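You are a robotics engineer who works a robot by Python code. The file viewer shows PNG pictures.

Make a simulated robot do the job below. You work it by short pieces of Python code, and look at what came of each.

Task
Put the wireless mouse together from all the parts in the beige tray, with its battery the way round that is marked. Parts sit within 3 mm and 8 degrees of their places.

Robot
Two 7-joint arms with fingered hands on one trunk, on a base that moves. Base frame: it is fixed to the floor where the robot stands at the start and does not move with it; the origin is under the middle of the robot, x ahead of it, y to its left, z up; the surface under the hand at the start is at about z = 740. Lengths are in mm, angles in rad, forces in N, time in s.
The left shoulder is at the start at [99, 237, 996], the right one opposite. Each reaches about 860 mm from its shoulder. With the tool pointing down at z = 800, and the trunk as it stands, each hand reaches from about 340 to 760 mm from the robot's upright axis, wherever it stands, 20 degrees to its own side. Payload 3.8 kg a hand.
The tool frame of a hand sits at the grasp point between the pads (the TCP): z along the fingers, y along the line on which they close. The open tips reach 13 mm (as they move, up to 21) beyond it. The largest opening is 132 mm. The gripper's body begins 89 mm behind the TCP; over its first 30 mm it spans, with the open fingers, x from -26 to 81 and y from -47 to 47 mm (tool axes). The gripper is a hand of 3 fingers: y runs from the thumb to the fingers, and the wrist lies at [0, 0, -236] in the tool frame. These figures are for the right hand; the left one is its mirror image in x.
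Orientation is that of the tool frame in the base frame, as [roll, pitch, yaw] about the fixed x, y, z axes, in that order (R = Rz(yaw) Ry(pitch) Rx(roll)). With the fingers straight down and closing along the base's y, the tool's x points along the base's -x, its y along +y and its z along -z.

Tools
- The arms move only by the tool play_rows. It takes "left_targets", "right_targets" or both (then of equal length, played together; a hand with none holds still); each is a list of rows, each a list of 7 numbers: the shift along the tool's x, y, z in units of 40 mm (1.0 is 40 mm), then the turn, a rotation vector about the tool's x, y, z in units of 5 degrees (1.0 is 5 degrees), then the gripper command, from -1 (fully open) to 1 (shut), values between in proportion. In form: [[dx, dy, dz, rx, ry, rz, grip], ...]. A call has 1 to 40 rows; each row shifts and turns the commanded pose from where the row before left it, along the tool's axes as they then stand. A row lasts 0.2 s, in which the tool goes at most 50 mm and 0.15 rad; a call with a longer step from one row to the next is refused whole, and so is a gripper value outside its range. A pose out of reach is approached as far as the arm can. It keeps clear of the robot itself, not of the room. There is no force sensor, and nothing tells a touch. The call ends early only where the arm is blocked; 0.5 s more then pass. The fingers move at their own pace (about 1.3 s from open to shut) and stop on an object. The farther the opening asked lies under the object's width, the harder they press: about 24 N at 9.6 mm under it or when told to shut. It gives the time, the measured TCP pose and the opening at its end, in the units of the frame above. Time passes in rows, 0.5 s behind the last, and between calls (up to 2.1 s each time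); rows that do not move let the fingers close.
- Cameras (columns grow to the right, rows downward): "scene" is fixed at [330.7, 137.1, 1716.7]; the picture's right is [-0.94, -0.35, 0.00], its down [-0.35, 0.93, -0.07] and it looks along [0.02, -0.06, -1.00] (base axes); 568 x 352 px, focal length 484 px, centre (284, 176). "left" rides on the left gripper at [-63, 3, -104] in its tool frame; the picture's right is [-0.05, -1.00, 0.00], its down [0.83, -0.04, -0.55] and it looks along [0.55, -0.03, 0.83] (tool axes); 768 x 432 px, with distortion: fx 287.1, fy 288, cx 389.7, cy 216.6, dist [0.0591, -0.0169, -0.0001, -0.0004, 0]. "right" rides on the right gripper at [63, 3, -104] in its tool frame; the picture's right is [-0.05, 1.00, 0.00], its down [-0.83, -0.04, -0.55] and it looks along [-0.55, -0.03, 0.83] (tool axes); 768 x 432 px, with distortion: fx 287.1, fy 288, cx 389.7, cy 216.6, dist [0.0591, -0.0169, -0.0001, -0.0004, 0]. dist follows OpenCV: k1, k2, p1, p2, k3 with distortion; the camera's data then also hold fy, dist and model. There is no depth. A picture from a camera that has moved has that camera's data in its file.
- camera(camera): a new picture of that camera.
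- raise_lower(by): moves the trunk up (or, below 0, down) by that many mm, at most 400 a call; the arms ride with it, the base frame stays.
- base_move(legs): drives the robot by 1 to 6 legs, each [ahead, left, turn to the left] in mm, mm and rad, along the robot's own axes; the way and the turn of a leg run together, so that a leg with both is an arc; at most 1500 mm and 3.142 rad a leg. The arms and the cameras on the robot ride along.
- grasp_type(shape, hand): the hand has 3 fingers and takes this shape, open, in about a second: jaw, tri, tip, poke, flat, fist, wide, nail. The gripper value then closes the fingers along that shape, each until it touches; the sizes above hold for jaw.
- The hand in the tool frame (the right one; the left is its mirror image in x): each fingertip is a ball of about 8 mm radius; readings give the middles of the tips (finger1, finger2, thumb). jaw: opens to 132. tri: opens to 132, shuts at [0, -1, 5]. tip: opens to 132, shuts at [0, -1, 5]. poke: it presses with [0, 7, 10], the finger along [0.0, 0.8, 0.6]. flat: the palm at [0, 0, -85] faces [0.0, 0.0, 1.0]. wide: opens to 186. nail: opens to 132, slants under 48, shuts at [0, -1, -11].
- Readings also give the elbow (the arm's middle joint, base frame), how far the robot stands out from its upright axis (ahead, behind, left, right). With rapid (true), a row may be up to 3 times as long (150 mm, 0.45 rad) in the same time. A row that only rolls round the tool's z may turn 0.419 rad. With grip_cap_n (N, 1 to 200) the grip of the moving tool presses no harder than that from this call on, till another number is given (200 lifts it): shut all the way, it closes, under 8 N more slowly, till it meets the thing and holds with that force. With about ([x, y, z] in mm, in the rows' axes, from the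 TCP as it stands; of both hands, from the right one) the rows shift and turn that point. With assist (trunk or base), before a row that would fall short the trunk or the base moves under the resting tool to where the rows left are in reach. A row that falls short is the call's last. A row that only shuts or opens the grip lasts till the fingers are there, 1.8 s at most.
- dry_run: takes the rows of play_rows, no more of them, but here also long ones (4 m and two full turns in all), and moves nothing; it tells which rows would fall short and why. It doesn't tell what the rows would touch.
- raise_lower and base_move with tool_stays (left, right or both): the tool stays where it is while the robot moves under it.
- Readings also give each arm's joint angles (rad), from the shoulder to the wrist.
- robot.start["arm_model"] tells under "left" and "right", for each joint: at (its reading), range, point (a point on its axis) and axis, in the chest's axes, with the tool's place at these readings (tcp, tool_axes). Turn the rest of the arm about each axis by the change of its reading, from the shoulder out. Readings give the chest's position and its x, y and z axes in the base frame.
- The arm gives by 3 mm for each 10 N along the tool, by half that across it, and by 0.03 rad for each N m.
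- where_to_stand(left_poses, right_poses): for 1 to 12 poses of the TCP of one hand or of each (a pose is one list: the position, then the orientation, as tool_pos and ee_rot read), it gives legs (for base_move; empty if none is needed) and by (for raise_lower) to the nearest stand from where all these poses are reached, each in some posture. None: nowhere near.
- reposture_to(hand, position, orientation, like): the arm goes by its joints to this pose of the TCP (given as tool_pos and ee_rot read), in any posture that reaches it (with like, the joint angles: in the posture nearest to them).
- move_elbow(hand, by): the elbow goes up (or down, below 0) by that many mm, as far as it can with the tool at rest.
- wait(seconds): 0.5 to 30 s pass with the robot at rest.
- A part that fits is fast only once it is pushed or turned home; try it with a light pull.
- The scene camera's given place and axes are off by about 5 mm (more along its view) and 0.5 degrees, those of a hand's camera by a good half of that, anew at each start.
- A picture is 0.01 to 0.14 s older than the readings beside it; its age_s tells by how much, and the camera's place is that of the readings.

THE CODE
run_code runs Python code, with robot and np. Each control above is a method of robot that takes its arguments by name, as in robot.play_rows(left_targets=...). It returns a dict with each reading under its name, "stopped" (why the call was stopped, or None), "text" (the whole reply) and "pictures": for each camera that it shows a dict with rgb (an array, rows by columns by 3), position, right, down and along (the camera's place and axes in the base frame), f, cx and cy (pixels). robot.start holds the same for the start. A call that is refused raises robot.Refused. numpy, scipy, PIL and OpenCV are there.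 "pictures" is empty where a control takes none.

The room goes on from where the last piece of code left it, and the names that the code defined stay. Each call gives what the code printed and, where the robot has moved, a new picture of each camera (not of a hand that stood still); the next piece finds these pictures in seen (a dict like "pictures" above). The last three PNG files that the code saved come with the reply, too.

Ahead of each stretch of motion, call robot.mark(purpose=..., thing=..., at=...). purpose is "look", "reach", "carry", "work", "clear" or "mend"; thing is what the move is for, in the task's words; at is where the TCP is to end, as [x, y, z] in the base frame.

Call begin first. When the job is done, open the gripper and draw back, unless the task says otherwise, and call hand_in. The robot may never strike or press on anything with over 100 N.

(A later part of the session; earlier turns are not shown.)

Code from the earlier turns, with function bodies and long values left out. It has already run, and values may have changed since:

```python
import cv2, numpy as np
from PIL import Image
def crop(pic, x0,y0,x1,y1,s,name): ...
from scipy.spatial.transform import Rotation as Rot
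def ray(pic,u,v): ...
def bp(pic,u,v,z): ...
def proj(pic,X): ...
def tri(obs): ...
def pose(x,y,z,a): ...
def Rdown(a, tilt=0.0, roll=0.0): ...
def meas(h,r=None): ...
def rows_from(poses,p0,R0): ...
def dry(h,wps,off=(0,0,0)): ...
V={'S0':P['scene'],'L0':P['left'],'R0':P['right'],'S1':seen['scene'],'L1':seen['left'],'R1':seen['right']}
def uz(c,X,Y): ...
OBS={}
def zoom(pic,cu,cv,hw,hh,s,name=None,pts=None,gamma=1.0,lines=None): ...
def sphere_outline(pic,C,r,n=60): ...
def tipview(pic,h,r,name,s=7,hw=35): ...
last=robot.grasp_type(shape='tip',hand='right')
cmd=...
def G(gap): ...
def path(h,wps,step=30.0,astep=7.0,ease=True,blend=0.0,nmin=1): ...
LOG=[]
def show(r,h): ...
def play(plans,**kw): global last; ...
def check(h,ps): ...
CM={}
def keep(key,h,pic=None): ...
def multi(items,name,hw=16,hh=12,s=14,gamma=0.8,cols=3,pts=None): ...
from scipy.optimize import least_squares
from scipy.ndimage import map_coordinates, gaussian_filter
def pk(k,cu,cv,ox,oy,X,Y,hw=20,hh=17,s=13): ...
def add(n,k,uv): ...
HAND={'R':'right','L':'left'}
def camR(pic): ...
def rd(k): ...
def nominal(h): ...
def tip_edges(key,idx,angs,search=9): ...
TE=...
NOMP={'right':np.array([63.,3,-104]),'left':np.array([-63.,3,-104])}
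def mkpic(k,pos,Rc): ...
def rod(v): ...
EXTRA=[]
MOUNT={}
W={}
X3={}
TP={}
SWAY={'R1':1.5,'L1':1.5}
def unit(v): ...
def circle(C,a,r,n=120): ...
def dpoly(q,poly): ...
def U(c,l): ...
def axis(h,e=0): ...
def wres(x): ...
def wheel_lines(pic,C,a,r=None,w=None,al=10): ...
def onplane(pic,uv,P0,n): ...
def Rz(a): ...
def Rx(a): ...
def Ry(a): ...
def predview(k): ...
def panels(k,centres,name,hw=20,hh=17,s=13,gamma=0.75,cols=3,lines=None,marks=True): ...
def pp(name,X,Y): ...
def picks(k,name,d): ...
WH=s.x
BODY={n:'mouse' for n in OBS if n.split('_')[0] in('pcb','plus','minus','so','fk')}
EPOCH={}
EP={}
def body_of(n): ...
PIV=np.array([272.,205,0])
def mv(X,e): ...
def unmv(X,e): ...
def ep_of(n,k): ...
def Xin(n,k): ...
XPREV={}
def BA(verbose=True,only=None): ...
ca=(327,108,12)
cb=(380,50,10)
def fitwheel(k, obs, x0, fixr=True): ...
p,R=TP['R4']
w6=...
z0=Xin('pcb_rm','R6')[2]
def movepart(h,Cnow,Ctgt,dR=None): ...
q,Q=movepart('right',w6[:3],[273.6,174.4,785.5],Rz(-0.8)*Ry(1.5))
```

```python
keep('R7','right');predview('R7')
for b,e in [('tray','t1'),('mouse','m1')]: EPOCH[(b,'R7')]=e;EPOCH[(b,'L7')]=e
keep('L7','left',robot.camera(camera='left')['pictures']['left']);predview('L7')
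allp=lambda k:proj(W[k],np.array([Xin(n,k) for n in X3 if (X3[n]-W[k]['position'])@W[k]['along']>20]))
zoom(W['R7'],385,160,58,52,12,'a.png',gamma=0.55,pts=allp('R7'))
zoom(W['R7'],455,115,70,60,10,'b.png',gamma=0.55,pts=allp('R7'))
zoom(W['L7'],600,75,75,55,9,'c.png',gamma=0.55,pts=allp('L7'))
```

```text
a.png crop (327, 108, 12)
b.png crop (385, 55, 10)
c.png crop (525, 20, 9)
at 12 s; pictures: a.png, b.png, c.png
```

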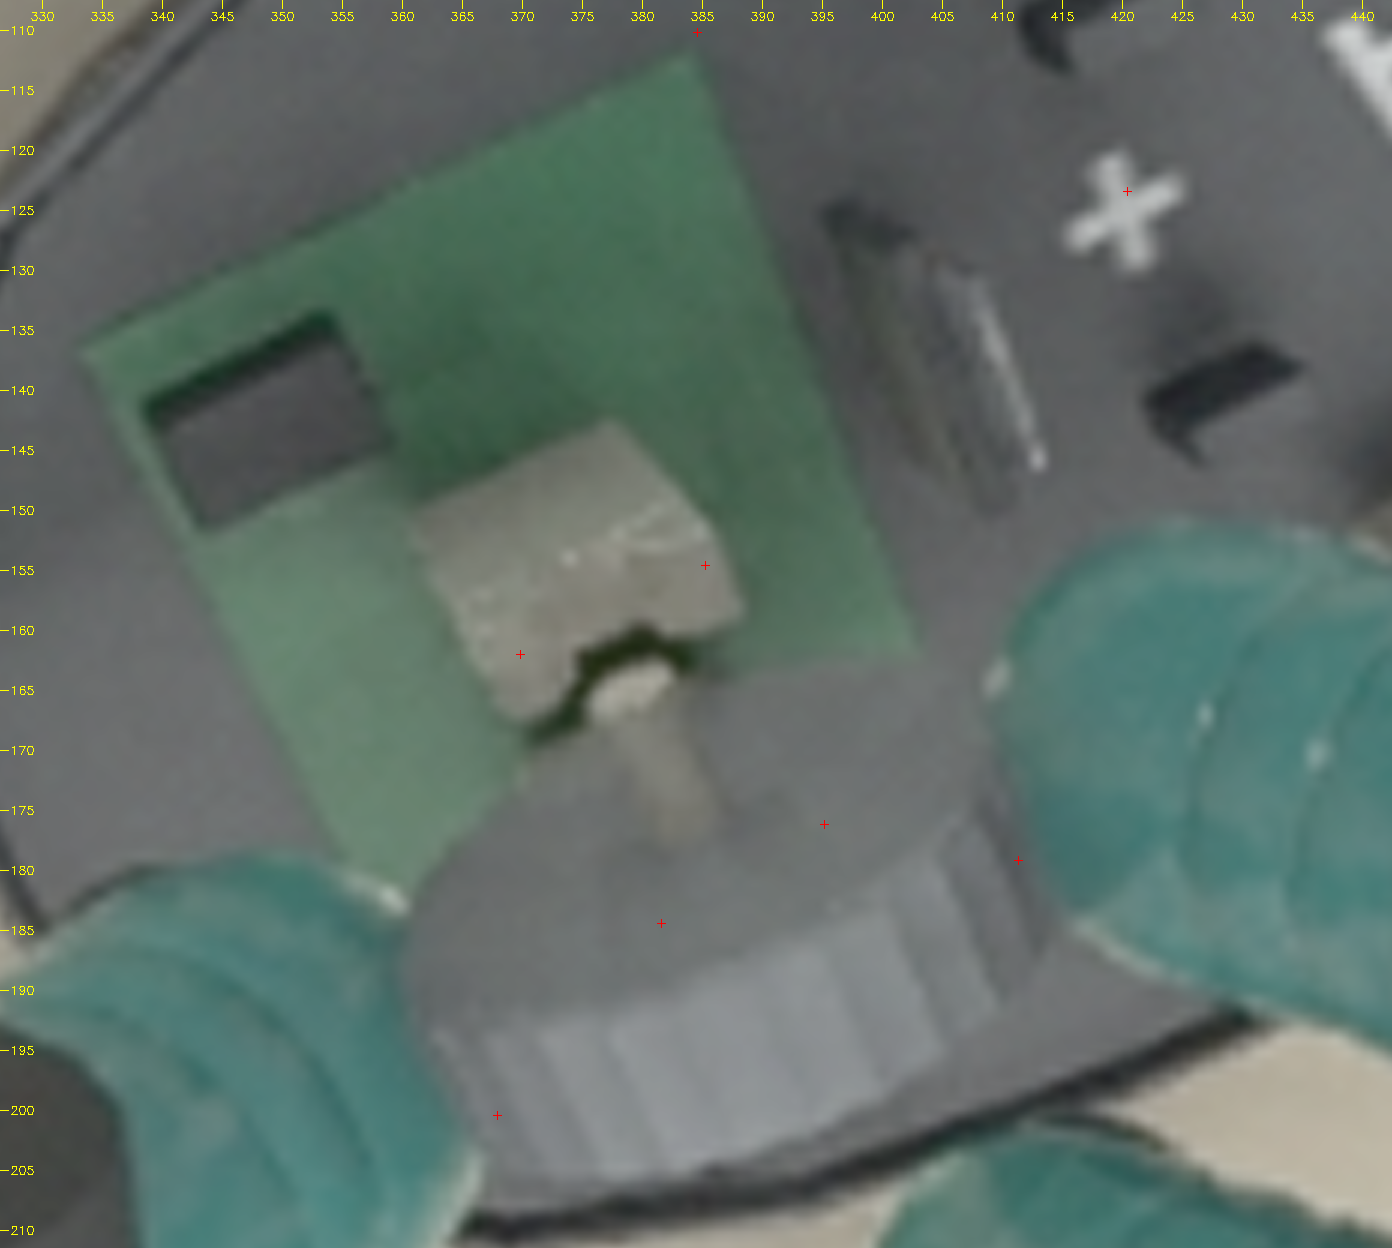

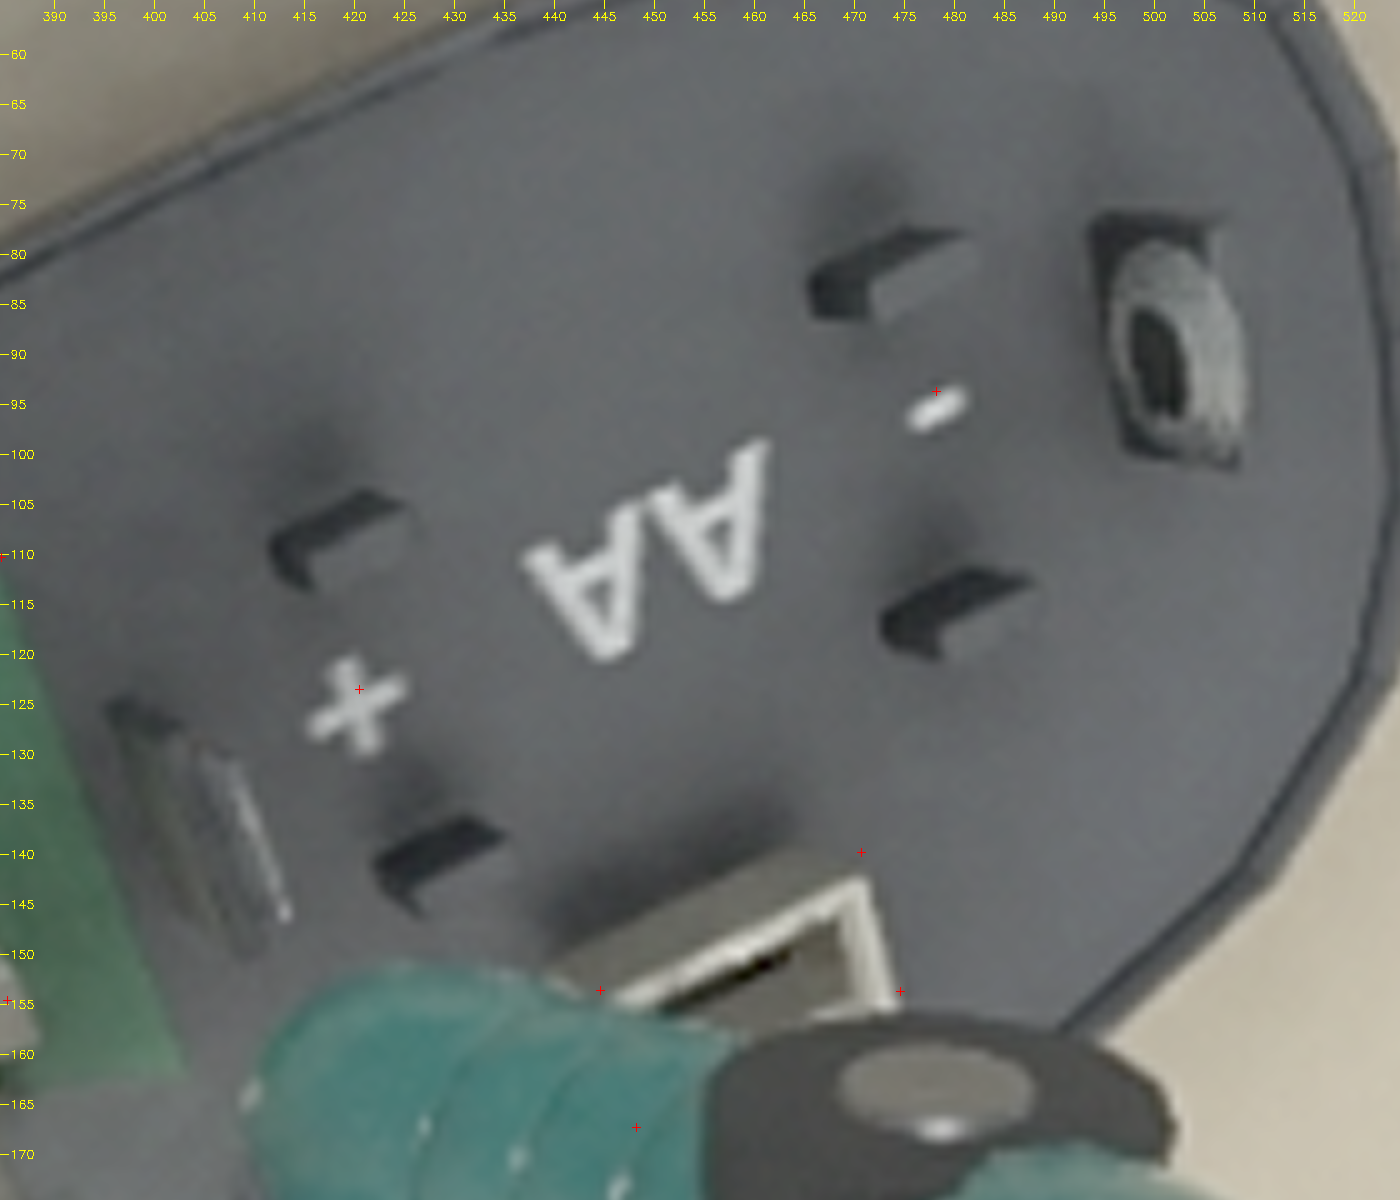

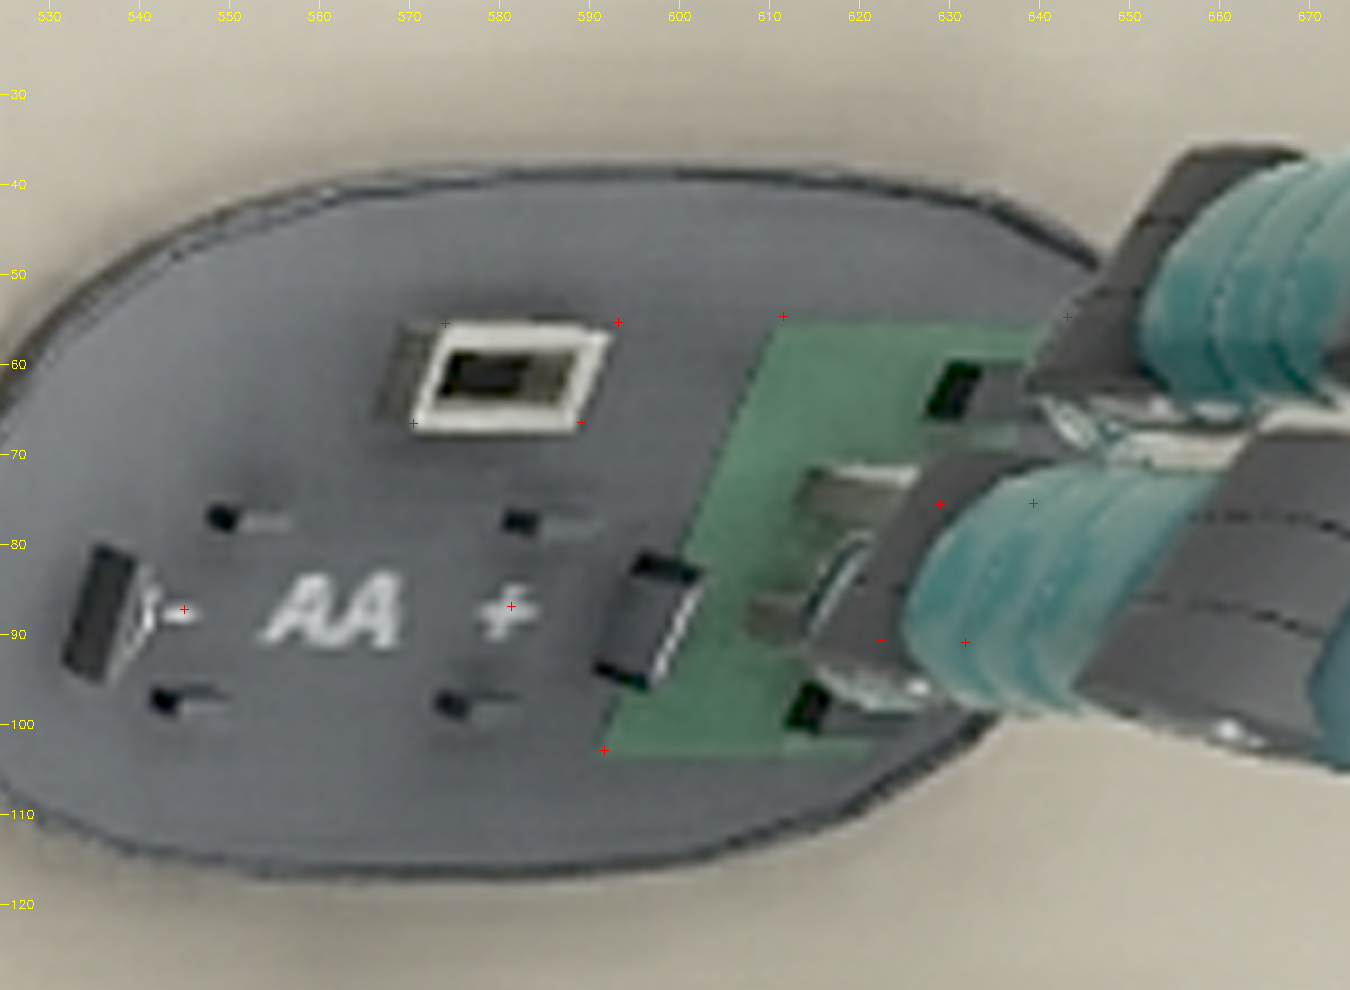

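```python
def addz(k,c,d):
    for n,q in d.items(): add(n,k,uz(c,*q))
addz('R7',(327,108,12),dict(pcb_rm=(690,53),m_pcb_fm=(78,352),plus=(1124,210),m_fb_f=(408,510),m_fb_r=(610,419),fk_fm=(518,666),fk_rm=(698,578)))
addz('R7',(385,55,10),dict(minus=(938,409),so_rm=(865,876),so_rp=(900,1005)))
addz('R6',(327,108,12),dict(m_pcb_fm=(70,277),m_fb_f=(372,432),m_fb_r=(555,347)))
addz('L7',(525,20,9),dict(plus=(508,612),minus=(181,613),so_rp=(443,324),so_fp=(613,330),so_fm=(576,432),so_rm=(412,431),pcb_rp=(779,325),pcb_rm=(597,757)))
for n,X in dict(m_pcb_fm=(253.5,159.3,752.8),m_fb_f=(265,169,752.8),m_fb_r=(265,178.3,752.8)).items(): X3[n]=np.array(X,float)
def flat(X,E):
    z=X['pcb_rm'][2]
    r=[(X[n][2]-z)/0.1 for n in ['pcb_rp','pcb_fp','m_pcb_fm','m_fb_f','m_fb_r']]+[(X['plus'][2]-X['minus'][2])/0.1]
    r+=[(X[n][2]-X['so_rm'][2])/0.1 for n in ['so_rp','so_fp','so_fm']]+[(X[n][2]-X['fk_rm'][2])/0.2 for n in ['fk_rp','fk_fp','fk_fm']]
    r+=list((X['pcb_rp']-X['pcb_rm']-X['pcb_fp']+X['m_pcb_fm'])[:2]/0.15)
    r+=[(X[n][2]-X['si_mm'][2])/0.15 for n in ['si_mp','si_pp','si_pm']]+[(X['t_fb_m'][2]-X['t_fb_p'][2])/0.1]
    return r
EXTRA[:]=[flat]
BA(only=['mouse'])
ca=(327,108,12)
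w7=fitwheel('R7',[(-1,U(ca,[(408,905),(460,835),(520,780),(760,675),(850,657),(520,1014),(620,1003),(720,968),(820,925),(920,852)])),(1,U(ca,[(520,1172),(620,1182),(720,1166),(820,1128),(920,1070),(1000,1005)])),('ax',np.array(uz(ca,630,691)))],[273,173,786,1,0,5.5])
print('fork prongs now',[Xin(n,'R7').round(1) for n in ['fk_fm','fk_rm','fk_fp','fk_rp','m_fb_f','m_fb_r']],np.mean([Xin(n,'R7') for n in ['fk_fm','fk_rm','fk_fp','fk_rp']],0))
z0=Xin('pcb_rm','R6')[2]
for nm,q in dict(fb_f=(472,655),fb_r=(650,577)).items(): print(nm,bp(W['R6'],*uz(ca,*q),z0).round(2))
print('pcb centre',np.mean([Xin(n,'R7') for n in ['pcb_rm','pcb_rp','pcb_fp','m_pcb_fm']],0))
for k in ['R2','R3','R4','R5','R6','R7']: print(k,(TP[k][0]-CM[k][0]).round(1),np.degrees((Rot.from_matrix(TP[k][1])*CM[k][1].inv()).as_rotvec()).round(2))
print(last['text'])
```

```text
cost 149.7 n 365 it 3
right [-0.3  1.  -1.9  0.9  1.4  0.1] [0.5 0.4 0.7 2.6 2.6 1.9]
left [ 2.   1.1 -0.2 -1.8 -1.3 -3.5] [1.2 1.2 1.2 3.6 2.9 2.8]
scene [ 0.5  0.6  7.  -3.5 -3.1 -2.2] rtip 7.76
R4[-0.3 -0.1 -0.   0.   0.1 -0.1]; R5[ 0.9  0.1  0.4  0.3  0.8 -0.3]; R6[ 0.2 -0.4 -0.   0.2 -0.4 -0.3]; R7[-0.4  0.5 -0.5 -0.3  0.7  0.9]; L7[ 0.2  0.3  0.2  0.1 -0.2  0.2]
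{'m1': array([0.4, 1. , 5.5]), 't1': array([-0.1,  1.2,  4. ])}
pcb_rp [292.9 187.9 752.7] [0.7 0.7 1.2]
pcb_fp [293.6 160.1 752.7] [0.7 0.7 1.2]
pcb_rm [253.1 186.9 752.7] [0.7 0.7 1.2]
plus [266.6 202.3 752.4] [0.7 0.7 1.1]
minus [265.4 235.9 752.4] [0.7 0.7 1.1]
so_rp [291.9 223.9 760.1] [0.7 0.7 1.1]
so_fp [292.5 207.8 760.1] [0.7 0.7 1.1]
so_fm [284.1 207.7 760.2] [0.7 0.7 1.1]
so_rm [283.7 223.5 760.1] [0.7 0.7 1.1]
fk_rp [279.2 177.7 771.2] [0.7 0.7 1.1]
fk_fp [279.5 169.4 771.3] [0.7 0.7 1.1]
fk_rm [267.3 177.1 771.3] [0.7 0.7 1.1]
fk_fm [267.5 169.2 771.3] [0.7 0.7 1.1]
m_pcb_fm [253.8 159.  752.7] [0.7 0.7 1.2]
m_fb_f [265.4 168.6 752.7] [0.7 0.7 1.2]
m_fb_r [265.3 178.1 752.7] [0.7 0.7 1.2]
R7 wheel [274.41 173.09 785.63   1.71  -0.04] in tool [5.96 0.04 5.6 ] res 0.27 sd [0.135 0.093 0.3   0.465 0.306]
fork prongs now [array([268.1, 170.2, 771.3]), array([267.8, 178.1, 771.3]), array([280.1, 170.4, 771.3]), array([279.8, 178.7, 771.2]), array([265.9, 169.6, 752.7]), array([265.8, 179. , 752.7])] [273.945 174.348 771.273]
fb_f [277.61 169.89 752.72]
fb_r [277.63 179.26 752.72]
pcb centre [273.898 174.469 752.723]
R2 [ 0.9 -0.1 -1.3] [ 0.03 -0.13  0.1 ]
R3 [ 0.4 -0.8  0.2] [ 0.06 -0.15 -0.09]
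R4 [ 0.9 -0.1 -0.5] [ 0.02 -0.16 -0.04]
R5 [ 0.4 -1.2  0.2] [ 0.03 -0.12 -0.05]
R6 [ 0.8 -1.  -0. ] [-0.   -0.29 -0.05]
R7 [ 1.6 -2.1  0.1] [ 0.01 -0.08  0.16]
t: 12.0
left_tool_pos: [249.7, 380.8, 947.5]
left_ee_rot: [3.141, -0.001, -3.14]
left_finger_gap: 131.9
left_shape: jaw
left_fingertips: [[-11.9, 74.4, 5.2], [11.9, 73.6, 6.0], [-0.4, -75.0, 4.6]]
left_joint angles: [1.545, 1.588, -0.218, 2.302, -0.998, 2.007, -0.283]
left_elbow: [153.2, 626.5, 1040.9]
right_tool_pos: [280.6, 169.4, 790.9]
right_ee_rot: [2.897, -0.1, 2.856]
right_finger_gap: 15.9
right_shape: tip
right_fingertips: [[11.2, 17.2, 4.7], [-11.8, 12.0, 4.5], [0.3, -17.2, 3.5]]
right_joint angles: [1.951, 0.682, -1.15, 2.086, 1.503, -1.449, 0.548]
right_elbow: [332.3, -185.4, 979.3]
right joints allow a turn about the tool's z of: [2.443, -3.491]
trunk travel left (down, up): [-300.0, 182.0]
robot x, y, heading: [-91.1, 101.6, -0.001]
stands out: [480.0, 289.0, 594.0, 351.0]
chest position: [-35.5, 103.8, 1002.4]
chest axes: [[0.8439, 0.0015, -0.5364], [-0.0017, 1.0, 0.0], [0.5364, 0.0009, 0.8439]]
at 12 s; pictures: none, as the robot has not moved
```

```python
def shift(a,b,box):
    x0,y0,x1,y1=box;A=a['rgb'].astype(np.float32).mean(2)[y0:y1,x0:x1];B=b['rgb'].astype(np.float32).mean(2)[y0:y1,x0:x1]
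    M=np.eye(2,3,dtype=np.float32);cc,M=cv2.findTransformECC(A,B,M,cv2.MOTION_TRANSLATION);return round(cc,3),M[:,2]
r=robot.camera(camera='right');print({k:v for k,v in r.items() if k!='pictures'})
pic=r['pictures']['right'];print(pic['position'],V['R7']['position'])
print(shift(V['R7'],pic,(410,70,515,140)),shift(V['R7'],pic,(365,180,410,206)))
print(shift(V['R6'],V['R7'],(368,182,405,202)),shift(V['R5'],V['R6'],(368,182,405,202)))
for (r,c) in LOG: print(r['t'],r['chest position'],r['right_elbow'],(np.array(r['right_tool_pos'])-c['right'][0]).round(1))
```

```text
{'stopped': None, 'text': 'taken', 'taken': ''}
[224.  164.4 897.2] [224.  164.4 897.2]
(1.0, array([-0.009,  0.001], dtype=float32)) (1.0, array([ 0.006, -0.032], dtype=float32))
(0.774, array([-8.455,  0.571], dtype=float32)) (0.926, array([-2.57 , -0.532], dtype=float32))
4.2 [-35.4, 103.8, 1002.1] [329.0, -198.0, 1011.1] [-0.3  0.2 -0.6]
5.7 [-35.5, 103.9, 1002.1] [310.0, -255.8, 982.0] [ 0.1 -0.9  0.2]
7.9 [-35.5, 103.7, 1002.1] [307.1, -255.8, 968.0] [ 1.1 -0.  -0.5]
9.2 [-35.5, 103.8, 1002.1] [310.1, -255.0, 982.8] [-0.5 -1.3 -0.2]
10.9 [-35.5, 103.8, 1002.4] [327.6, -182.2, 987.4] [ 0.6 -0.6  0. ]
12.0 [-35.5, 103.8, 1002.4] [332.3, -185.4, 979.3] [ 2.  -2.6  0.6]
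at 12 s; pictures: none, as the robot has not moved
```

```python
p0,R0,g=cmd['right']
ps=[(p0+[-0.3,0.7,-1.2],R0,g),(p0+[-0.3,0.7,-2.8],R0,g),(p0+[-0.3,0.7,-4.5],R0,g)]
r=play({'right':ps})
```

```text
right t 13.0 stopped None pos [279.9 171.1 785.9] cmd [278.34 172.71 785.79] d [ 1.6 -1.6  0.1] rot err(deg, base) [ 0.14 -0.15  0.1 ]
  gap 15.9 tips [[11.2, 17.2, 4.7], [-11.8, 12.0, 4.5], [0.3, -17.2, 3.5]] q [1.946, 0.675, -1.157, 2.084, 1.491, -1.445, 0.548]
at 13 s; pictures: scene, right
```

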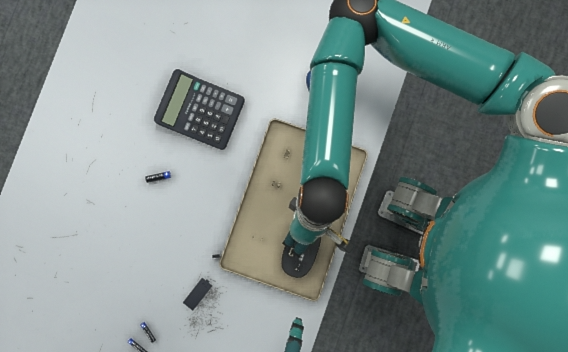

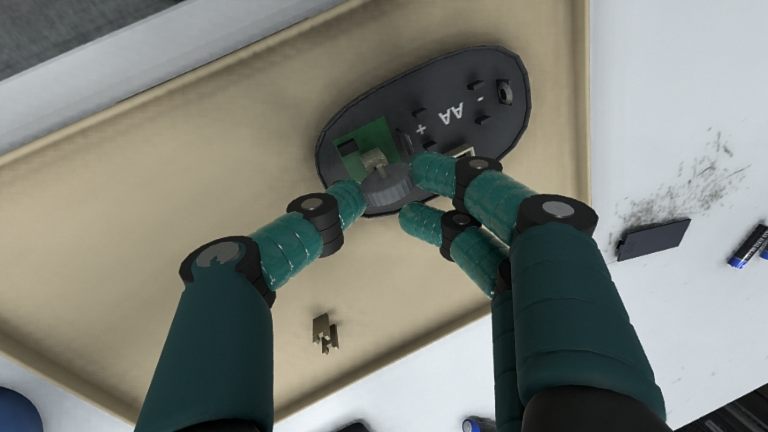

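```python
def newview(k,tray='t1',mouse='m1',pic=None):
    keep(k,HAND[k[0]],pic);predview(k);EPOCH[('tray',k)]=tray;EPOCH[('mouse',k)]=mouse
def track(k,ref,names,hw=7,search=6,thr=0.8,verbose=True):
    """template match of landmarks from view ref into view k, warped by the level plane through the landmark"""
    gk=cv2.cvtColor(V[k]['rgb'],cv2.COLOR_RGB2GRAY).astype(np.float32);gr=cv2.cvtColor(V[ref]['rgb'],cv2.COLOR_RGB2GRAY).astype(np.float32)
    out={}
    for n in names:
        if ref not in OBS[n]: continue
        Xr=bp(W[ref],*OBS[n][ref],X3[n][2]);Xk=Xin(n,k)
        d=np.array([[0,0,0],[2,0,0],[0,2,0]],float)
        a=proj(W[ref],Xr+d);b=proj(W[k],Xk+d)
        if not(hw+search<b[0,0]<768-hw-search and hw+search<b[0,1]<432-hw-search): continue
        A=np.linalg.solve((b[1:]-b[0]),(a[1:]-a[0]))
        up=4;t=np.arange(-hw*up,hw*up+1)/up;gx,gy=np.meshgrid(t,t)
        src=a[0]+np.stack([gx,gy],-1)@A
        T=map_coordinates(gr,[src[...,1],src[...,0]],order=3,mode='nearest').astype(np.float32)
        t2=np.arange(-(hw+search)*up,(hw+search)*up+1)/up;gx,gy=np.meshgrid(t2,t2)
        I=map_coordinates(gk,[b[0,1]+gy,b[0,0]+gx],order=3,mode='nearest').astype(np.float32)
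        C=cv2.matchTemplate(I,T,cv2.TM_CCOEFF_NORMED);j,i=np.unravel_index(np.argmax(C),C.shape)
        if 0<i<C.shape[1]-1 and 0<j<C.shape[0]-1 and C[j,i]>thr:
            dx=0.5*(C[j,i-1]-C[j,i+1])/(C[j,i-1]-2*C[j,i]+C[j,i+1]);dy=0.5*(C[j-1,i]-C[j+1,i])/(C[j-1,i]-2*C[j,i]+C[j+1,i])
            e=np.array([(i+dx)/up-search,(j+dy)/up-search]);add(n,k,tuple(b[0]+e));out[n]=(e.round(1).tolist(),round(float(C[j,i]),2))
    if verbose: print(k,out)
newview('R8')
track('R8','R7',['plus','minus','pcb_rm','m_pcb_fm','so_rm','m_fb_f','m_fb_r'],hw=6)
track('R7','R6',['t_fb_m','t_fb_p'],hw=5);track('R8','R6',['t_fb_m','t_fb_p'],hw=5)
BA()
print((TP['R8'][0]-CM['R8'][0]).round(2),'moved',TP['R8'][0]-TP['R7'][0])
p7,R7=TP['R7'];p8,R8=TP['R8'];C8=p8+R8@R7.T@(w7[:3]-p7);print('wheel if rigid',C8)
zoom(W['R8'],385,170,45,42,14,'a.png',gamma=0.55)
zoom(W['R8'],385,170,45,42,10,'b.png',gamma=0.55,lines=wheel_lines(W['R8'],C8,R8@R7.T@axis(*w7[3:5]),al=9))
```

```text
R8 {'plus': ([-0.5, 0.8], 0.99), 'minus': ([-0.2, 1.0], 0.99), 'pcb_rm': ([-0.6, 0.4], 0.93), 'so_rm': ([-0.2, 1.3], 0.99), 'm_fb_f': ([-0.4, 1.0], 0.97), 'm_fb_r': ([-0.4, 0.9], 0.98)}
R7 {'t_fb_m': ([-0.6, 0.0], 0.99), 't_fb_p': ([-0.4, -0.3], 0.98)}
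R8 {'t_fb_m': ([-0.9, 0.3], 0.99), 't_fb_p': ([-0.9, -0.1], 0.98)}
cost 158.9 n 391 it 2
right [-0.3  0.9 -1.8  1.   1.7 -0.4] [0.5 0.4 0.7 2.6 2.6 1.8]
left [ 2.1  1.  -0.3 -1.9 -1.2 -3.6] [1.2 1.2 1.2 3.6 2.9 2.8]
scene [ 0.5  0.7  6.9 -3.5 -3.1 -2.5] rtip 7.77
R5[ 0.8  0.1  0.4  0.3  0.9 -0.3]; R6[ 0.2 -0.4 -0.   0.4 -0.1 -0.9]; R7[-0.3  0.6 -0.5 -0.2  0.7  1. ]; L7[ 0.2  0.2  0.2  0.1 -0.2  0.2]; R8[-0.2  0.4 -0.1 -0.6 -1.   0.9]
{'m1': array([0.4, 1. , 5.1]), 't1': array([-0.1,  1.2,  4. ])}
[ 1.39 -1.2   0.  ] moved [-0.615  1.542 -4.623]
wheel if rigid [273.81  174.638 781.001]
a.png crop (340, 128, 14)
b.png crop (340, 128, 10)
at 13 s; pictures: a.png, b.png
```

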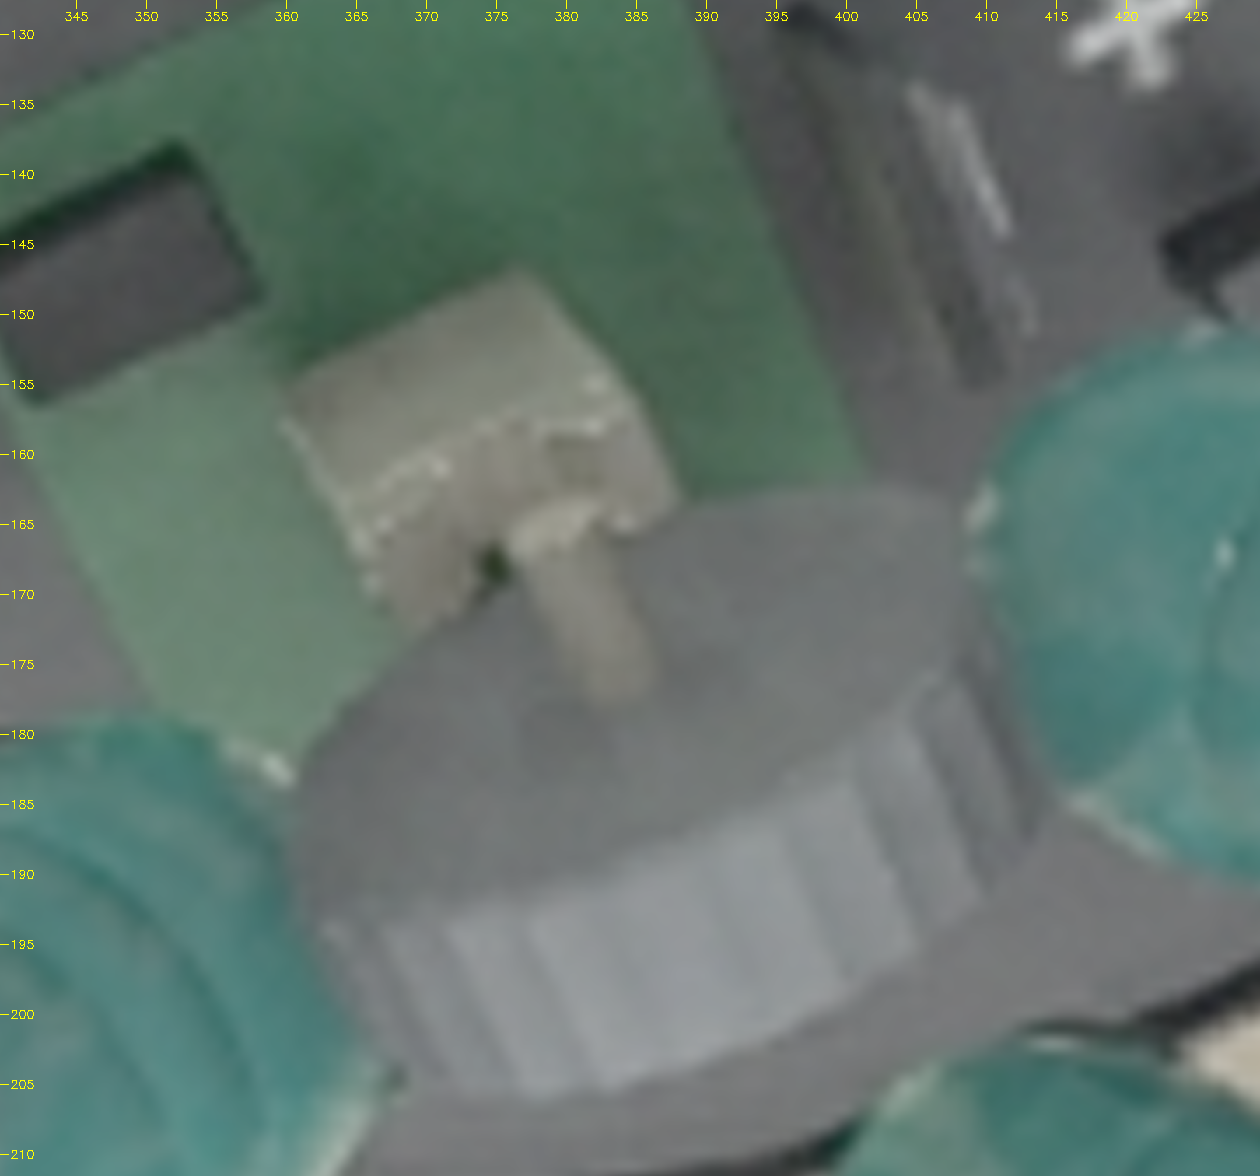

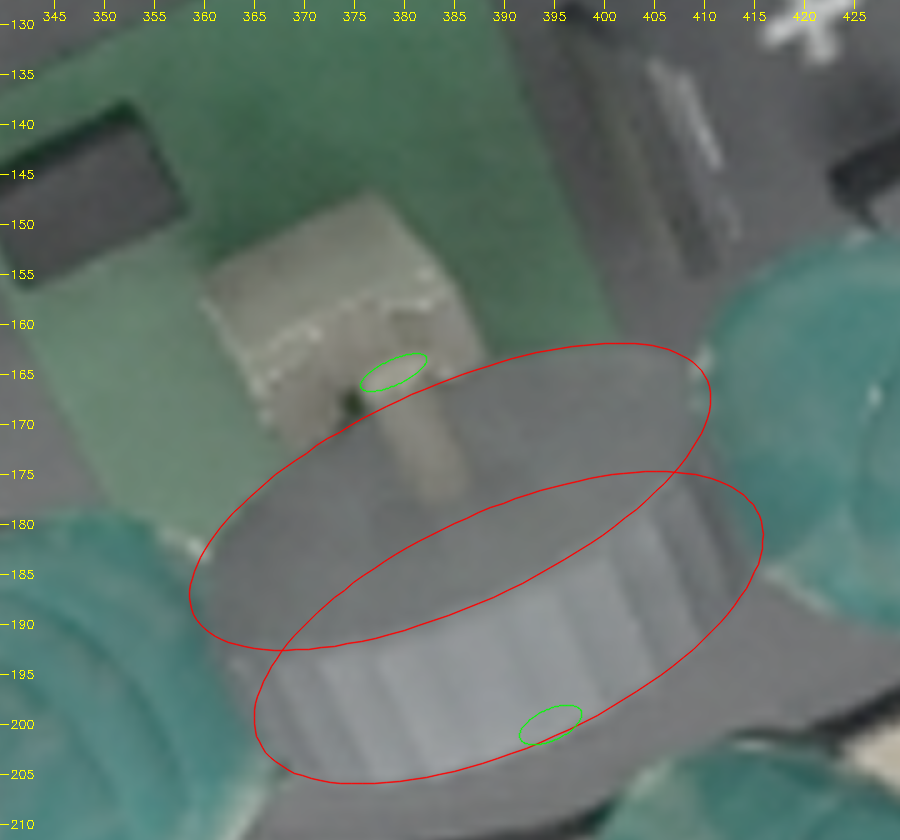

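```python
p0,R0,g=cmd['right']
robot.mark(purpose='work',thing='scroll wheel',at=(p0+[0,-0.6,-14]).round(1).tolist())
ps=[(p0+[0.1,-0.6*min(1,dz/6),-dz],R0,g) for dz in (3,6.5,9.5,12,14.5)]
r=play({'right':ps})
```

```text
right t 14.4 stopped None pos [279.8 172.  772.8] cmd [278.44 172.11 771.29] d [ 1.4 -0.1  1.5] rot err(deg, base) [ 0.3  -0.2   0.26]
  gap 16.1 tips [[11.2, 17.2, 4.7], [-11.8, 12.0, 4.5], [0.3, -17.2, 3.5]] q [1.92, 0.674, -1.176, 2.087, 1.457, -1.428, 0.546]
at 14 s; pictures: scene, right
```

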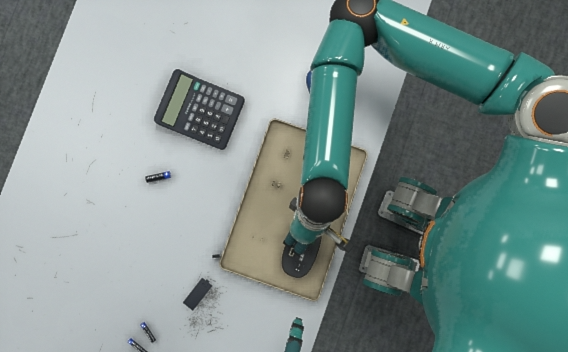

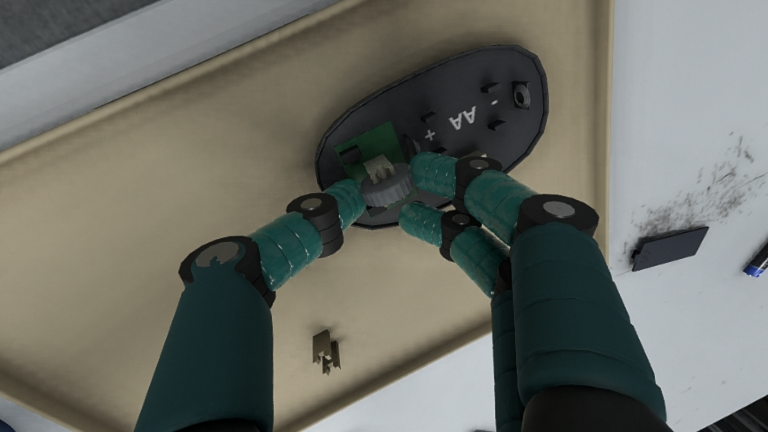

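```python
newview('R9')
track('R9','R8',['plus','minus','pcb_rm','m_pcb_fm','so_rm','m_fb_f','m_fb_r','t_fb_m','t_fb_p'],hw=6)
BA()
print((TP['R9'][0]-CM['R9'][0]).round(2),'moved',TP['R9'][0]-TP['R8'][0])
p7,R7=TP['R7'];p8,R8=TP['R9'];C8=p8+R8@R7.T@(w7[:3]-p7);print('wheel if rigid',C8)
zoom(W['R9'],385,175,45,42,14,'a.png',gamma=0.55)
zoom(W['R9'],385,175,45,42,10,'b.png',gamma=0.55,lines=wheel_lines(W['R9'],C8,R8@R7.T@axis(*w7[3:5]),al=9))
```

```text
R9 {'plus': ([0.9, 0.2], 0.98), 'minus': ([1.2, 0.5], 0.99), 'pcb_rm': ([1.0, 0.1], 0.93), 'm_fb_r': ([0.6, 0.0], 0.97), 't_fb_m': ([1.1, 0.8], 1.0), 't_fb_p': ([1.2, 0.3], 0.98)}
cost 167.9 n 409 it 2
right [-0.3  0.9 -1.8  1.   1.7  0.3] [0.5 0.4 0.7 2.5 2.6 1.8]
left [ 1.9  1.1 -0.3 -1.8 -1.5 -3.4] [1.2 1.2 1.2 3.6 2.9 2.8]
scene [ 0.5  0.7  7.  -3.6 -3.1 -2. ] rtip 7.77
R6[ 0.3 -0.3  0.   0.5 -0.2 -0.7]; R7[-0.2  0.6 -0.5 -0.1  0.6  1.2]; L7[ 0.3  0.2  0.2  0.1 -0.2  0.2]; R8[-0.1  0.5 -0.1 -0.5 -1.1  1.1]; R9[-0.2 -0.3 -0.3 -0.9  0.3 -0.4]
{'m1': array([0.5, 1. , 4.9]), 't1': array([-0.1,  1.2,  3.9])}
[ 1.2  -0.38  1.22] moved [ -0.147   0.172 -13.324]
wheel if rigid [273.656 174.813 767.691]
a.png crop (340, 133, 14)
b.png crop (340, 133, 10)
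at 14 s; pictures: a.png, b.png
```

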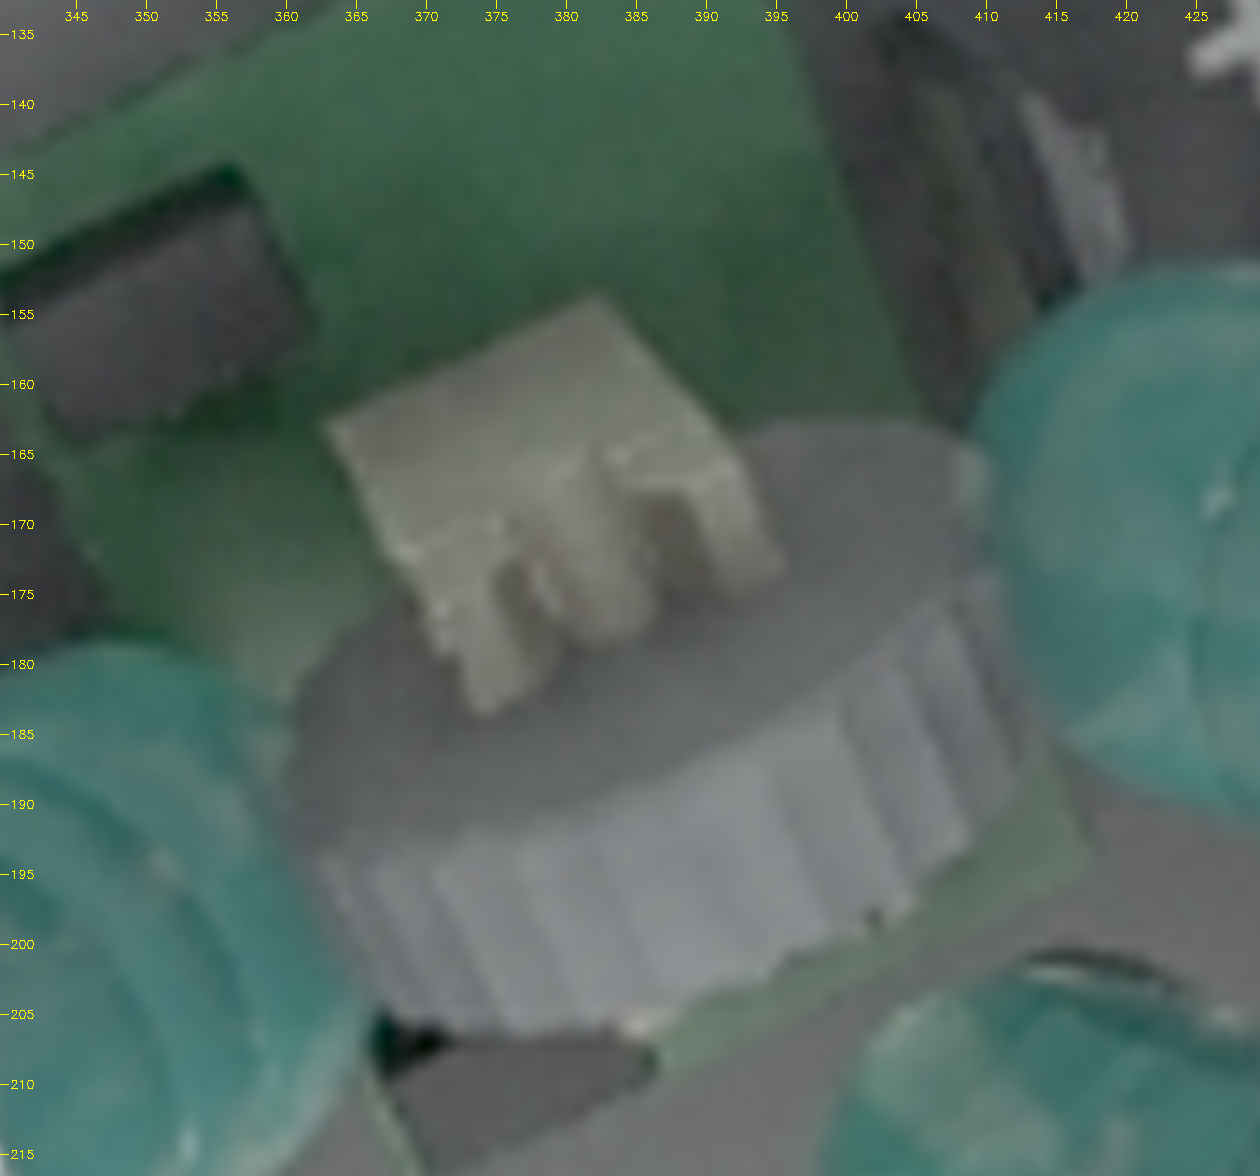

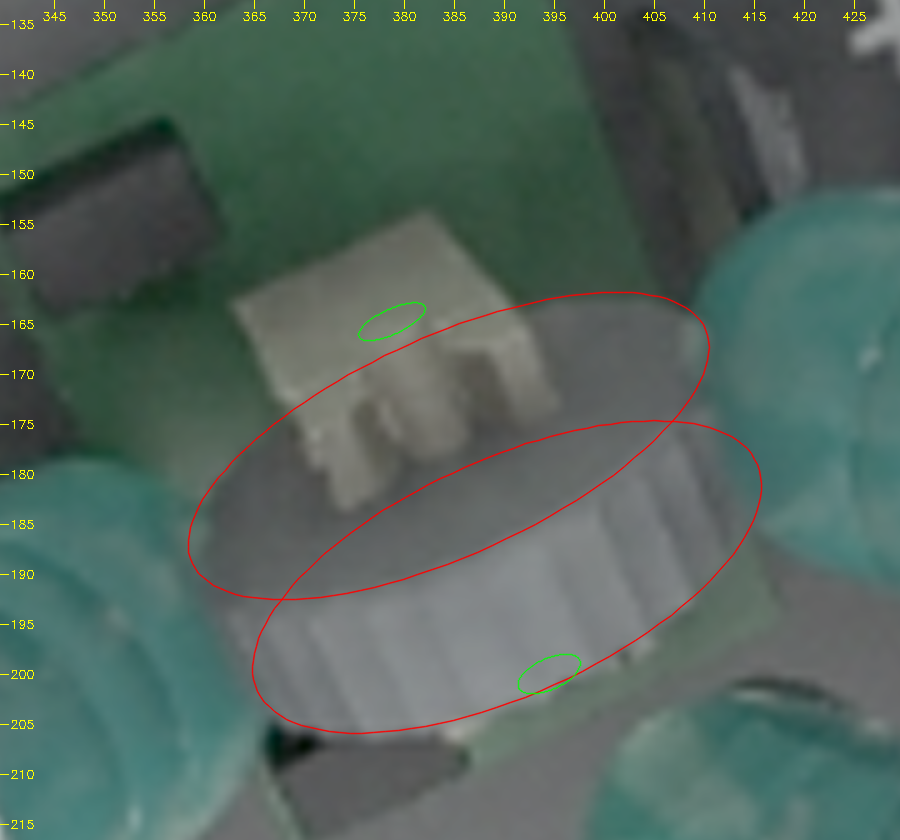

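```python
p0,R0,g=cmd['right']
robot.mark(purpose='work',thing='scroll wheel',at=(p0+[0,0,4]).round(1).tolist())
ps=[(p0+[0,0,dz],R0,g) for dz in (-1.5,-3,-3,-0.5,2,4.2)]
r=play({'right':ps})
```

```text
right t 16.1 stopped None pos [277.8 170.6 774.8] cmd [278.44 172.11 775.49] d [-0.6 -1.5 -0.7] rot err(deg, base) [ 0.12 -0.2   0.22]
  gap 16.5 tips [[12.3, 17.9, 5.7], [-11.8, 12.0, 4.5], [0.3, -17.2, 3.5]] q [1.923, 0.674, -1.173, 2.087, 1.464, -1.435, 0.548]
at 16 s; pictures: scene
```

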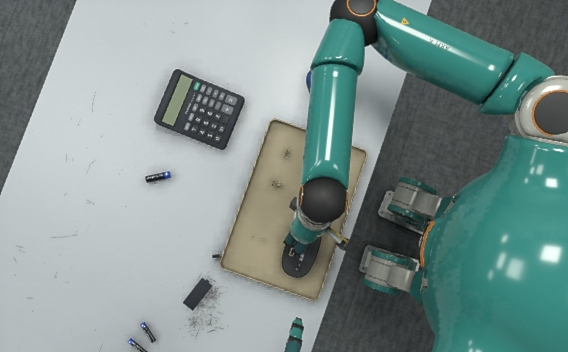

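```python
newview('R10')
track('R10','R9',['plus','minus','pcb_rm','m_fb_r','t_fb_m','t_fb_p'],hw=6)
for n in ['plus','minus','pcb_rm','m_fb_r','t_fb_m','t_fb_p']:
    if 'R10' in OBS[n]: print(n,np.array(OBS[n]['R10'])-OBS[n]['R9']);OBS[n].pop('R10')
Image.fromarray(np.hstack([zoom(W[k],385,175,38,42,10,gamma=0.55) for k in ['R9','R10']])).save('a.png')
```

```text
R10 {'plus': ([-1.2, -3.0], 0.99), 'minus': ([-0.6, -3.0], 0.99), 'pcb_rm': ([-1.6, -3.3], 0.94), 'm_fb_r': ([-1.5, -3.0], 0.98), 't_fb_m': ([-1.1, -1.1], 0.99), 't_fb_p': ([-1.0, -1.4], 0.98)}
plus [ 0.494 -1.303]
minus [-0.313 -0.957]
pcb_rm [ 1.007 -1.105]
m_fb_r [ 1.392 -1.551]
t_fb_m [ 1.837 -3.746]
t_fb_p [ 1.505 -3.441]
at 16 s; pictures: a.png
```

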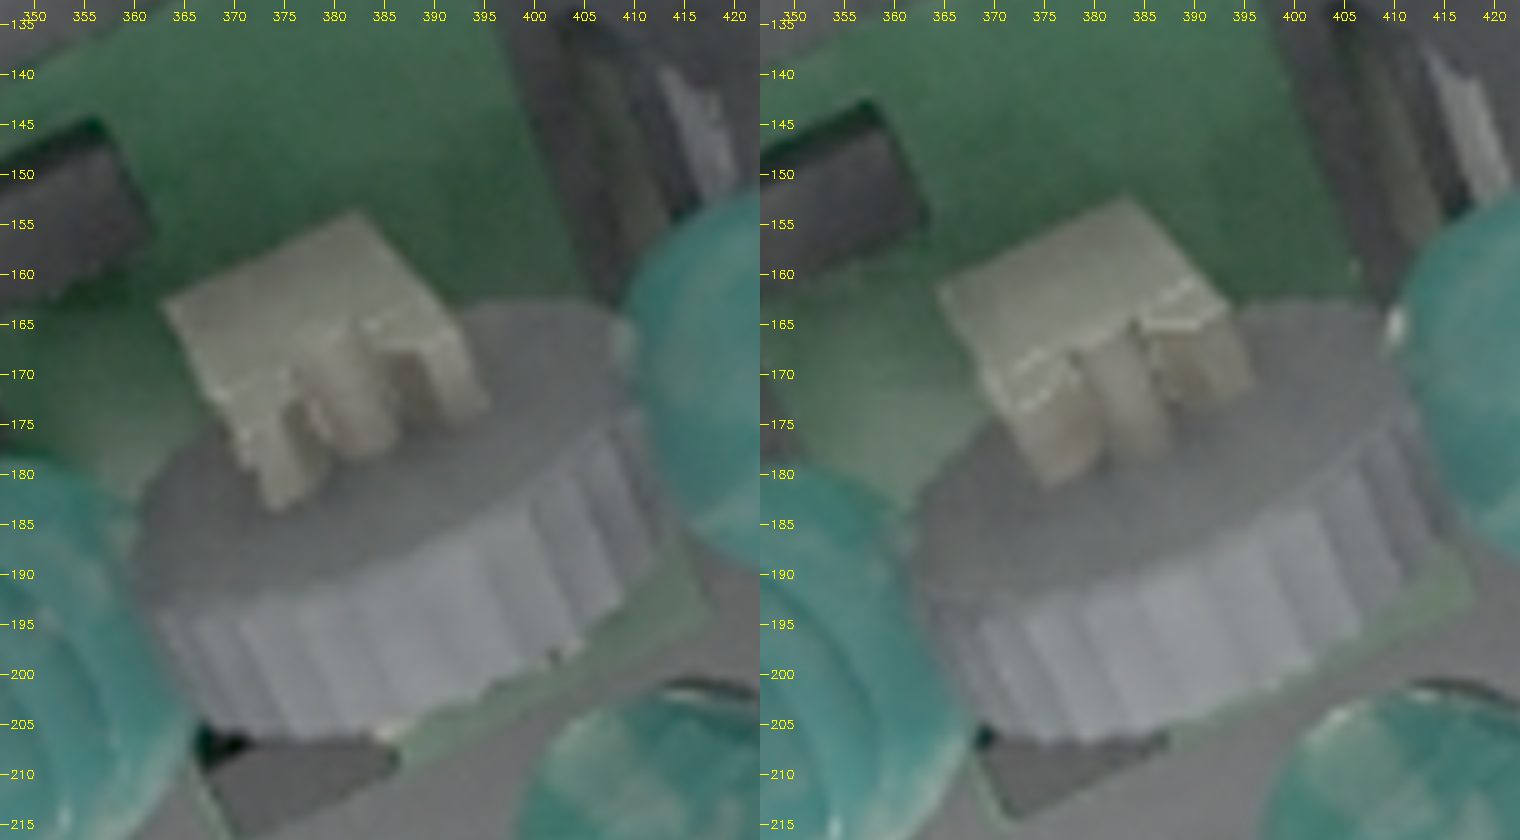

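```python
a=Xin('m_fb_f','R6');b=Xin('m_fb_r','R6');n=unit(np.cross(b-a,[0,0,1]))
ca=(327,108,12)
for nm,q in dict(notch_f=(492,490),notch_r=(565,457),top_f=(432,552),top_r=(655,470)).items(): print(nm,onplane(W['R6'],uz(ca,*q),a,n).round(2))
for nm,q in dict(notch_f=(532,567),notch_r=(592,541),top_f=(478,630),top_r=(686,535)).items(): print('inner',nm,onplane(W['R6'],uz(ca,*q),a+4*n*np.sign(n[0]),n).round(2))
ims=[zoom(W['R9'],326,353,22,27,16,gamma=0.7),zoom(W['R6'],371,152,22,27,16,gamma=0.7)]
Image.fromarray(np.hstack(ims)).save('a.png')
print(Xin('t_fb_m','R9'),Xin('t_fb_p','R9'))
```

```text
notch_f [266.06 172.81 767.54]
notch_r [265.99 176.23 767.63]
top_f [266.13 169.24 771.61]
top_r [265.94 178.9  774.05]
inner notch_f [270.05 173.21 766.93]
inner notch_r [270.   176.04 767.14]
inner top_f [270.12 169.78 771.24]
inner top_r [269.93 179.47 771.41]
[357.405  96.839 745.379] [357.138 106.567 745.341]
at 16 s; pictures: a.png
```

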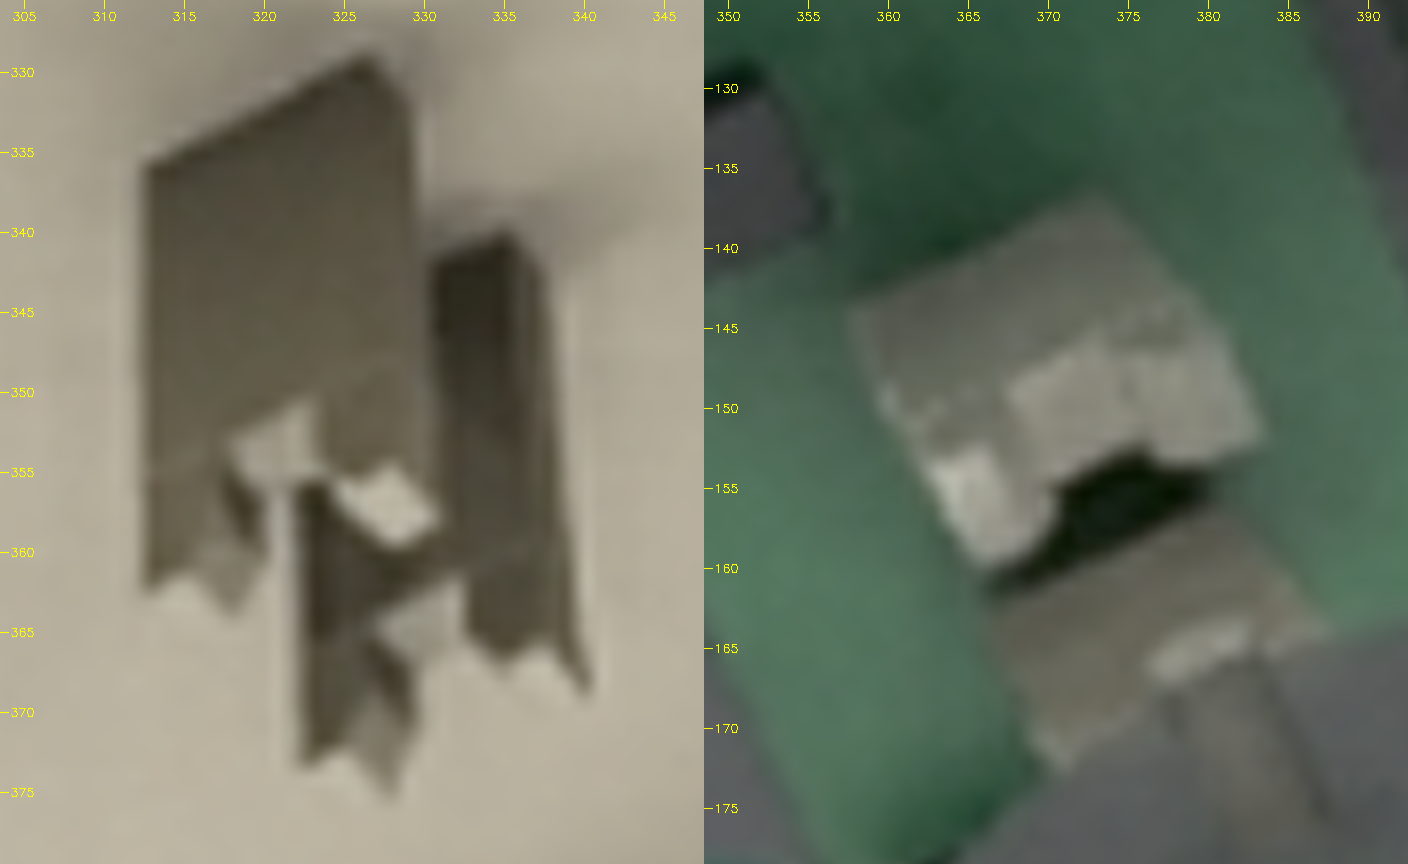

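```python
p0,R0,g=cmd['right']
seat=p0+[0,0,-4.2]
robot.mark(purpose='work',thing='scroll wheel',at=seat.round(1).tolist())
ps=[(seat+[0,0,dz],R0,g) for dz in (7,6,3,0,-2.5,-4.2,-4.2,-1.5,0.6)]
r=play({'right':ps})
robot.mark(purpose='clear',thing='scroll wheel',at=(seat+[0,-6,45]).round(1).tolist())
p1=cmd['right'][0].copy()
ps=[(p1,R0,G(29))]+[(p1+[0,-dz*0.13,dz],R0,G(gp)) for dz,gp in ((5,29),(15,30),(30,34),(45,38))]
r=play({'right':ps})
```

```text
right t 18.3 stopped None pos [281.1 170.5 771.5] cmd [278.44 172.11 771.89] d [ 2.7 -1.6 -0.4] rot err(deg, base) [ 0.32 -0.14  0.08]
  gap 15.6 tips [[12.3, 17.9, 5.7], [-12.1, 11.2, 4.4], [0.6, -16.1, 3.1]] q [1.929, 0.684, -1.189, 2.087, 1.464, -1.414, 0.543]
right t 20.5 stopped None pos [281.1 163.6 817.5] cmd [278.44 166.26 816.89] d [ 2.7 -2.7  0.6] rot err(deg, base) [-0.   -0.23  0.17]
  gap 36.7 tips [[11.6, 26.9, 4.5], [-11.8, 26.9, 4.5], [0.5, -27.8, 4.2]] q [1.995, 0.71, -1.114, 2.096, 1.571, -1.471, 0.548]
at 21 s; pictures: scene, right
```

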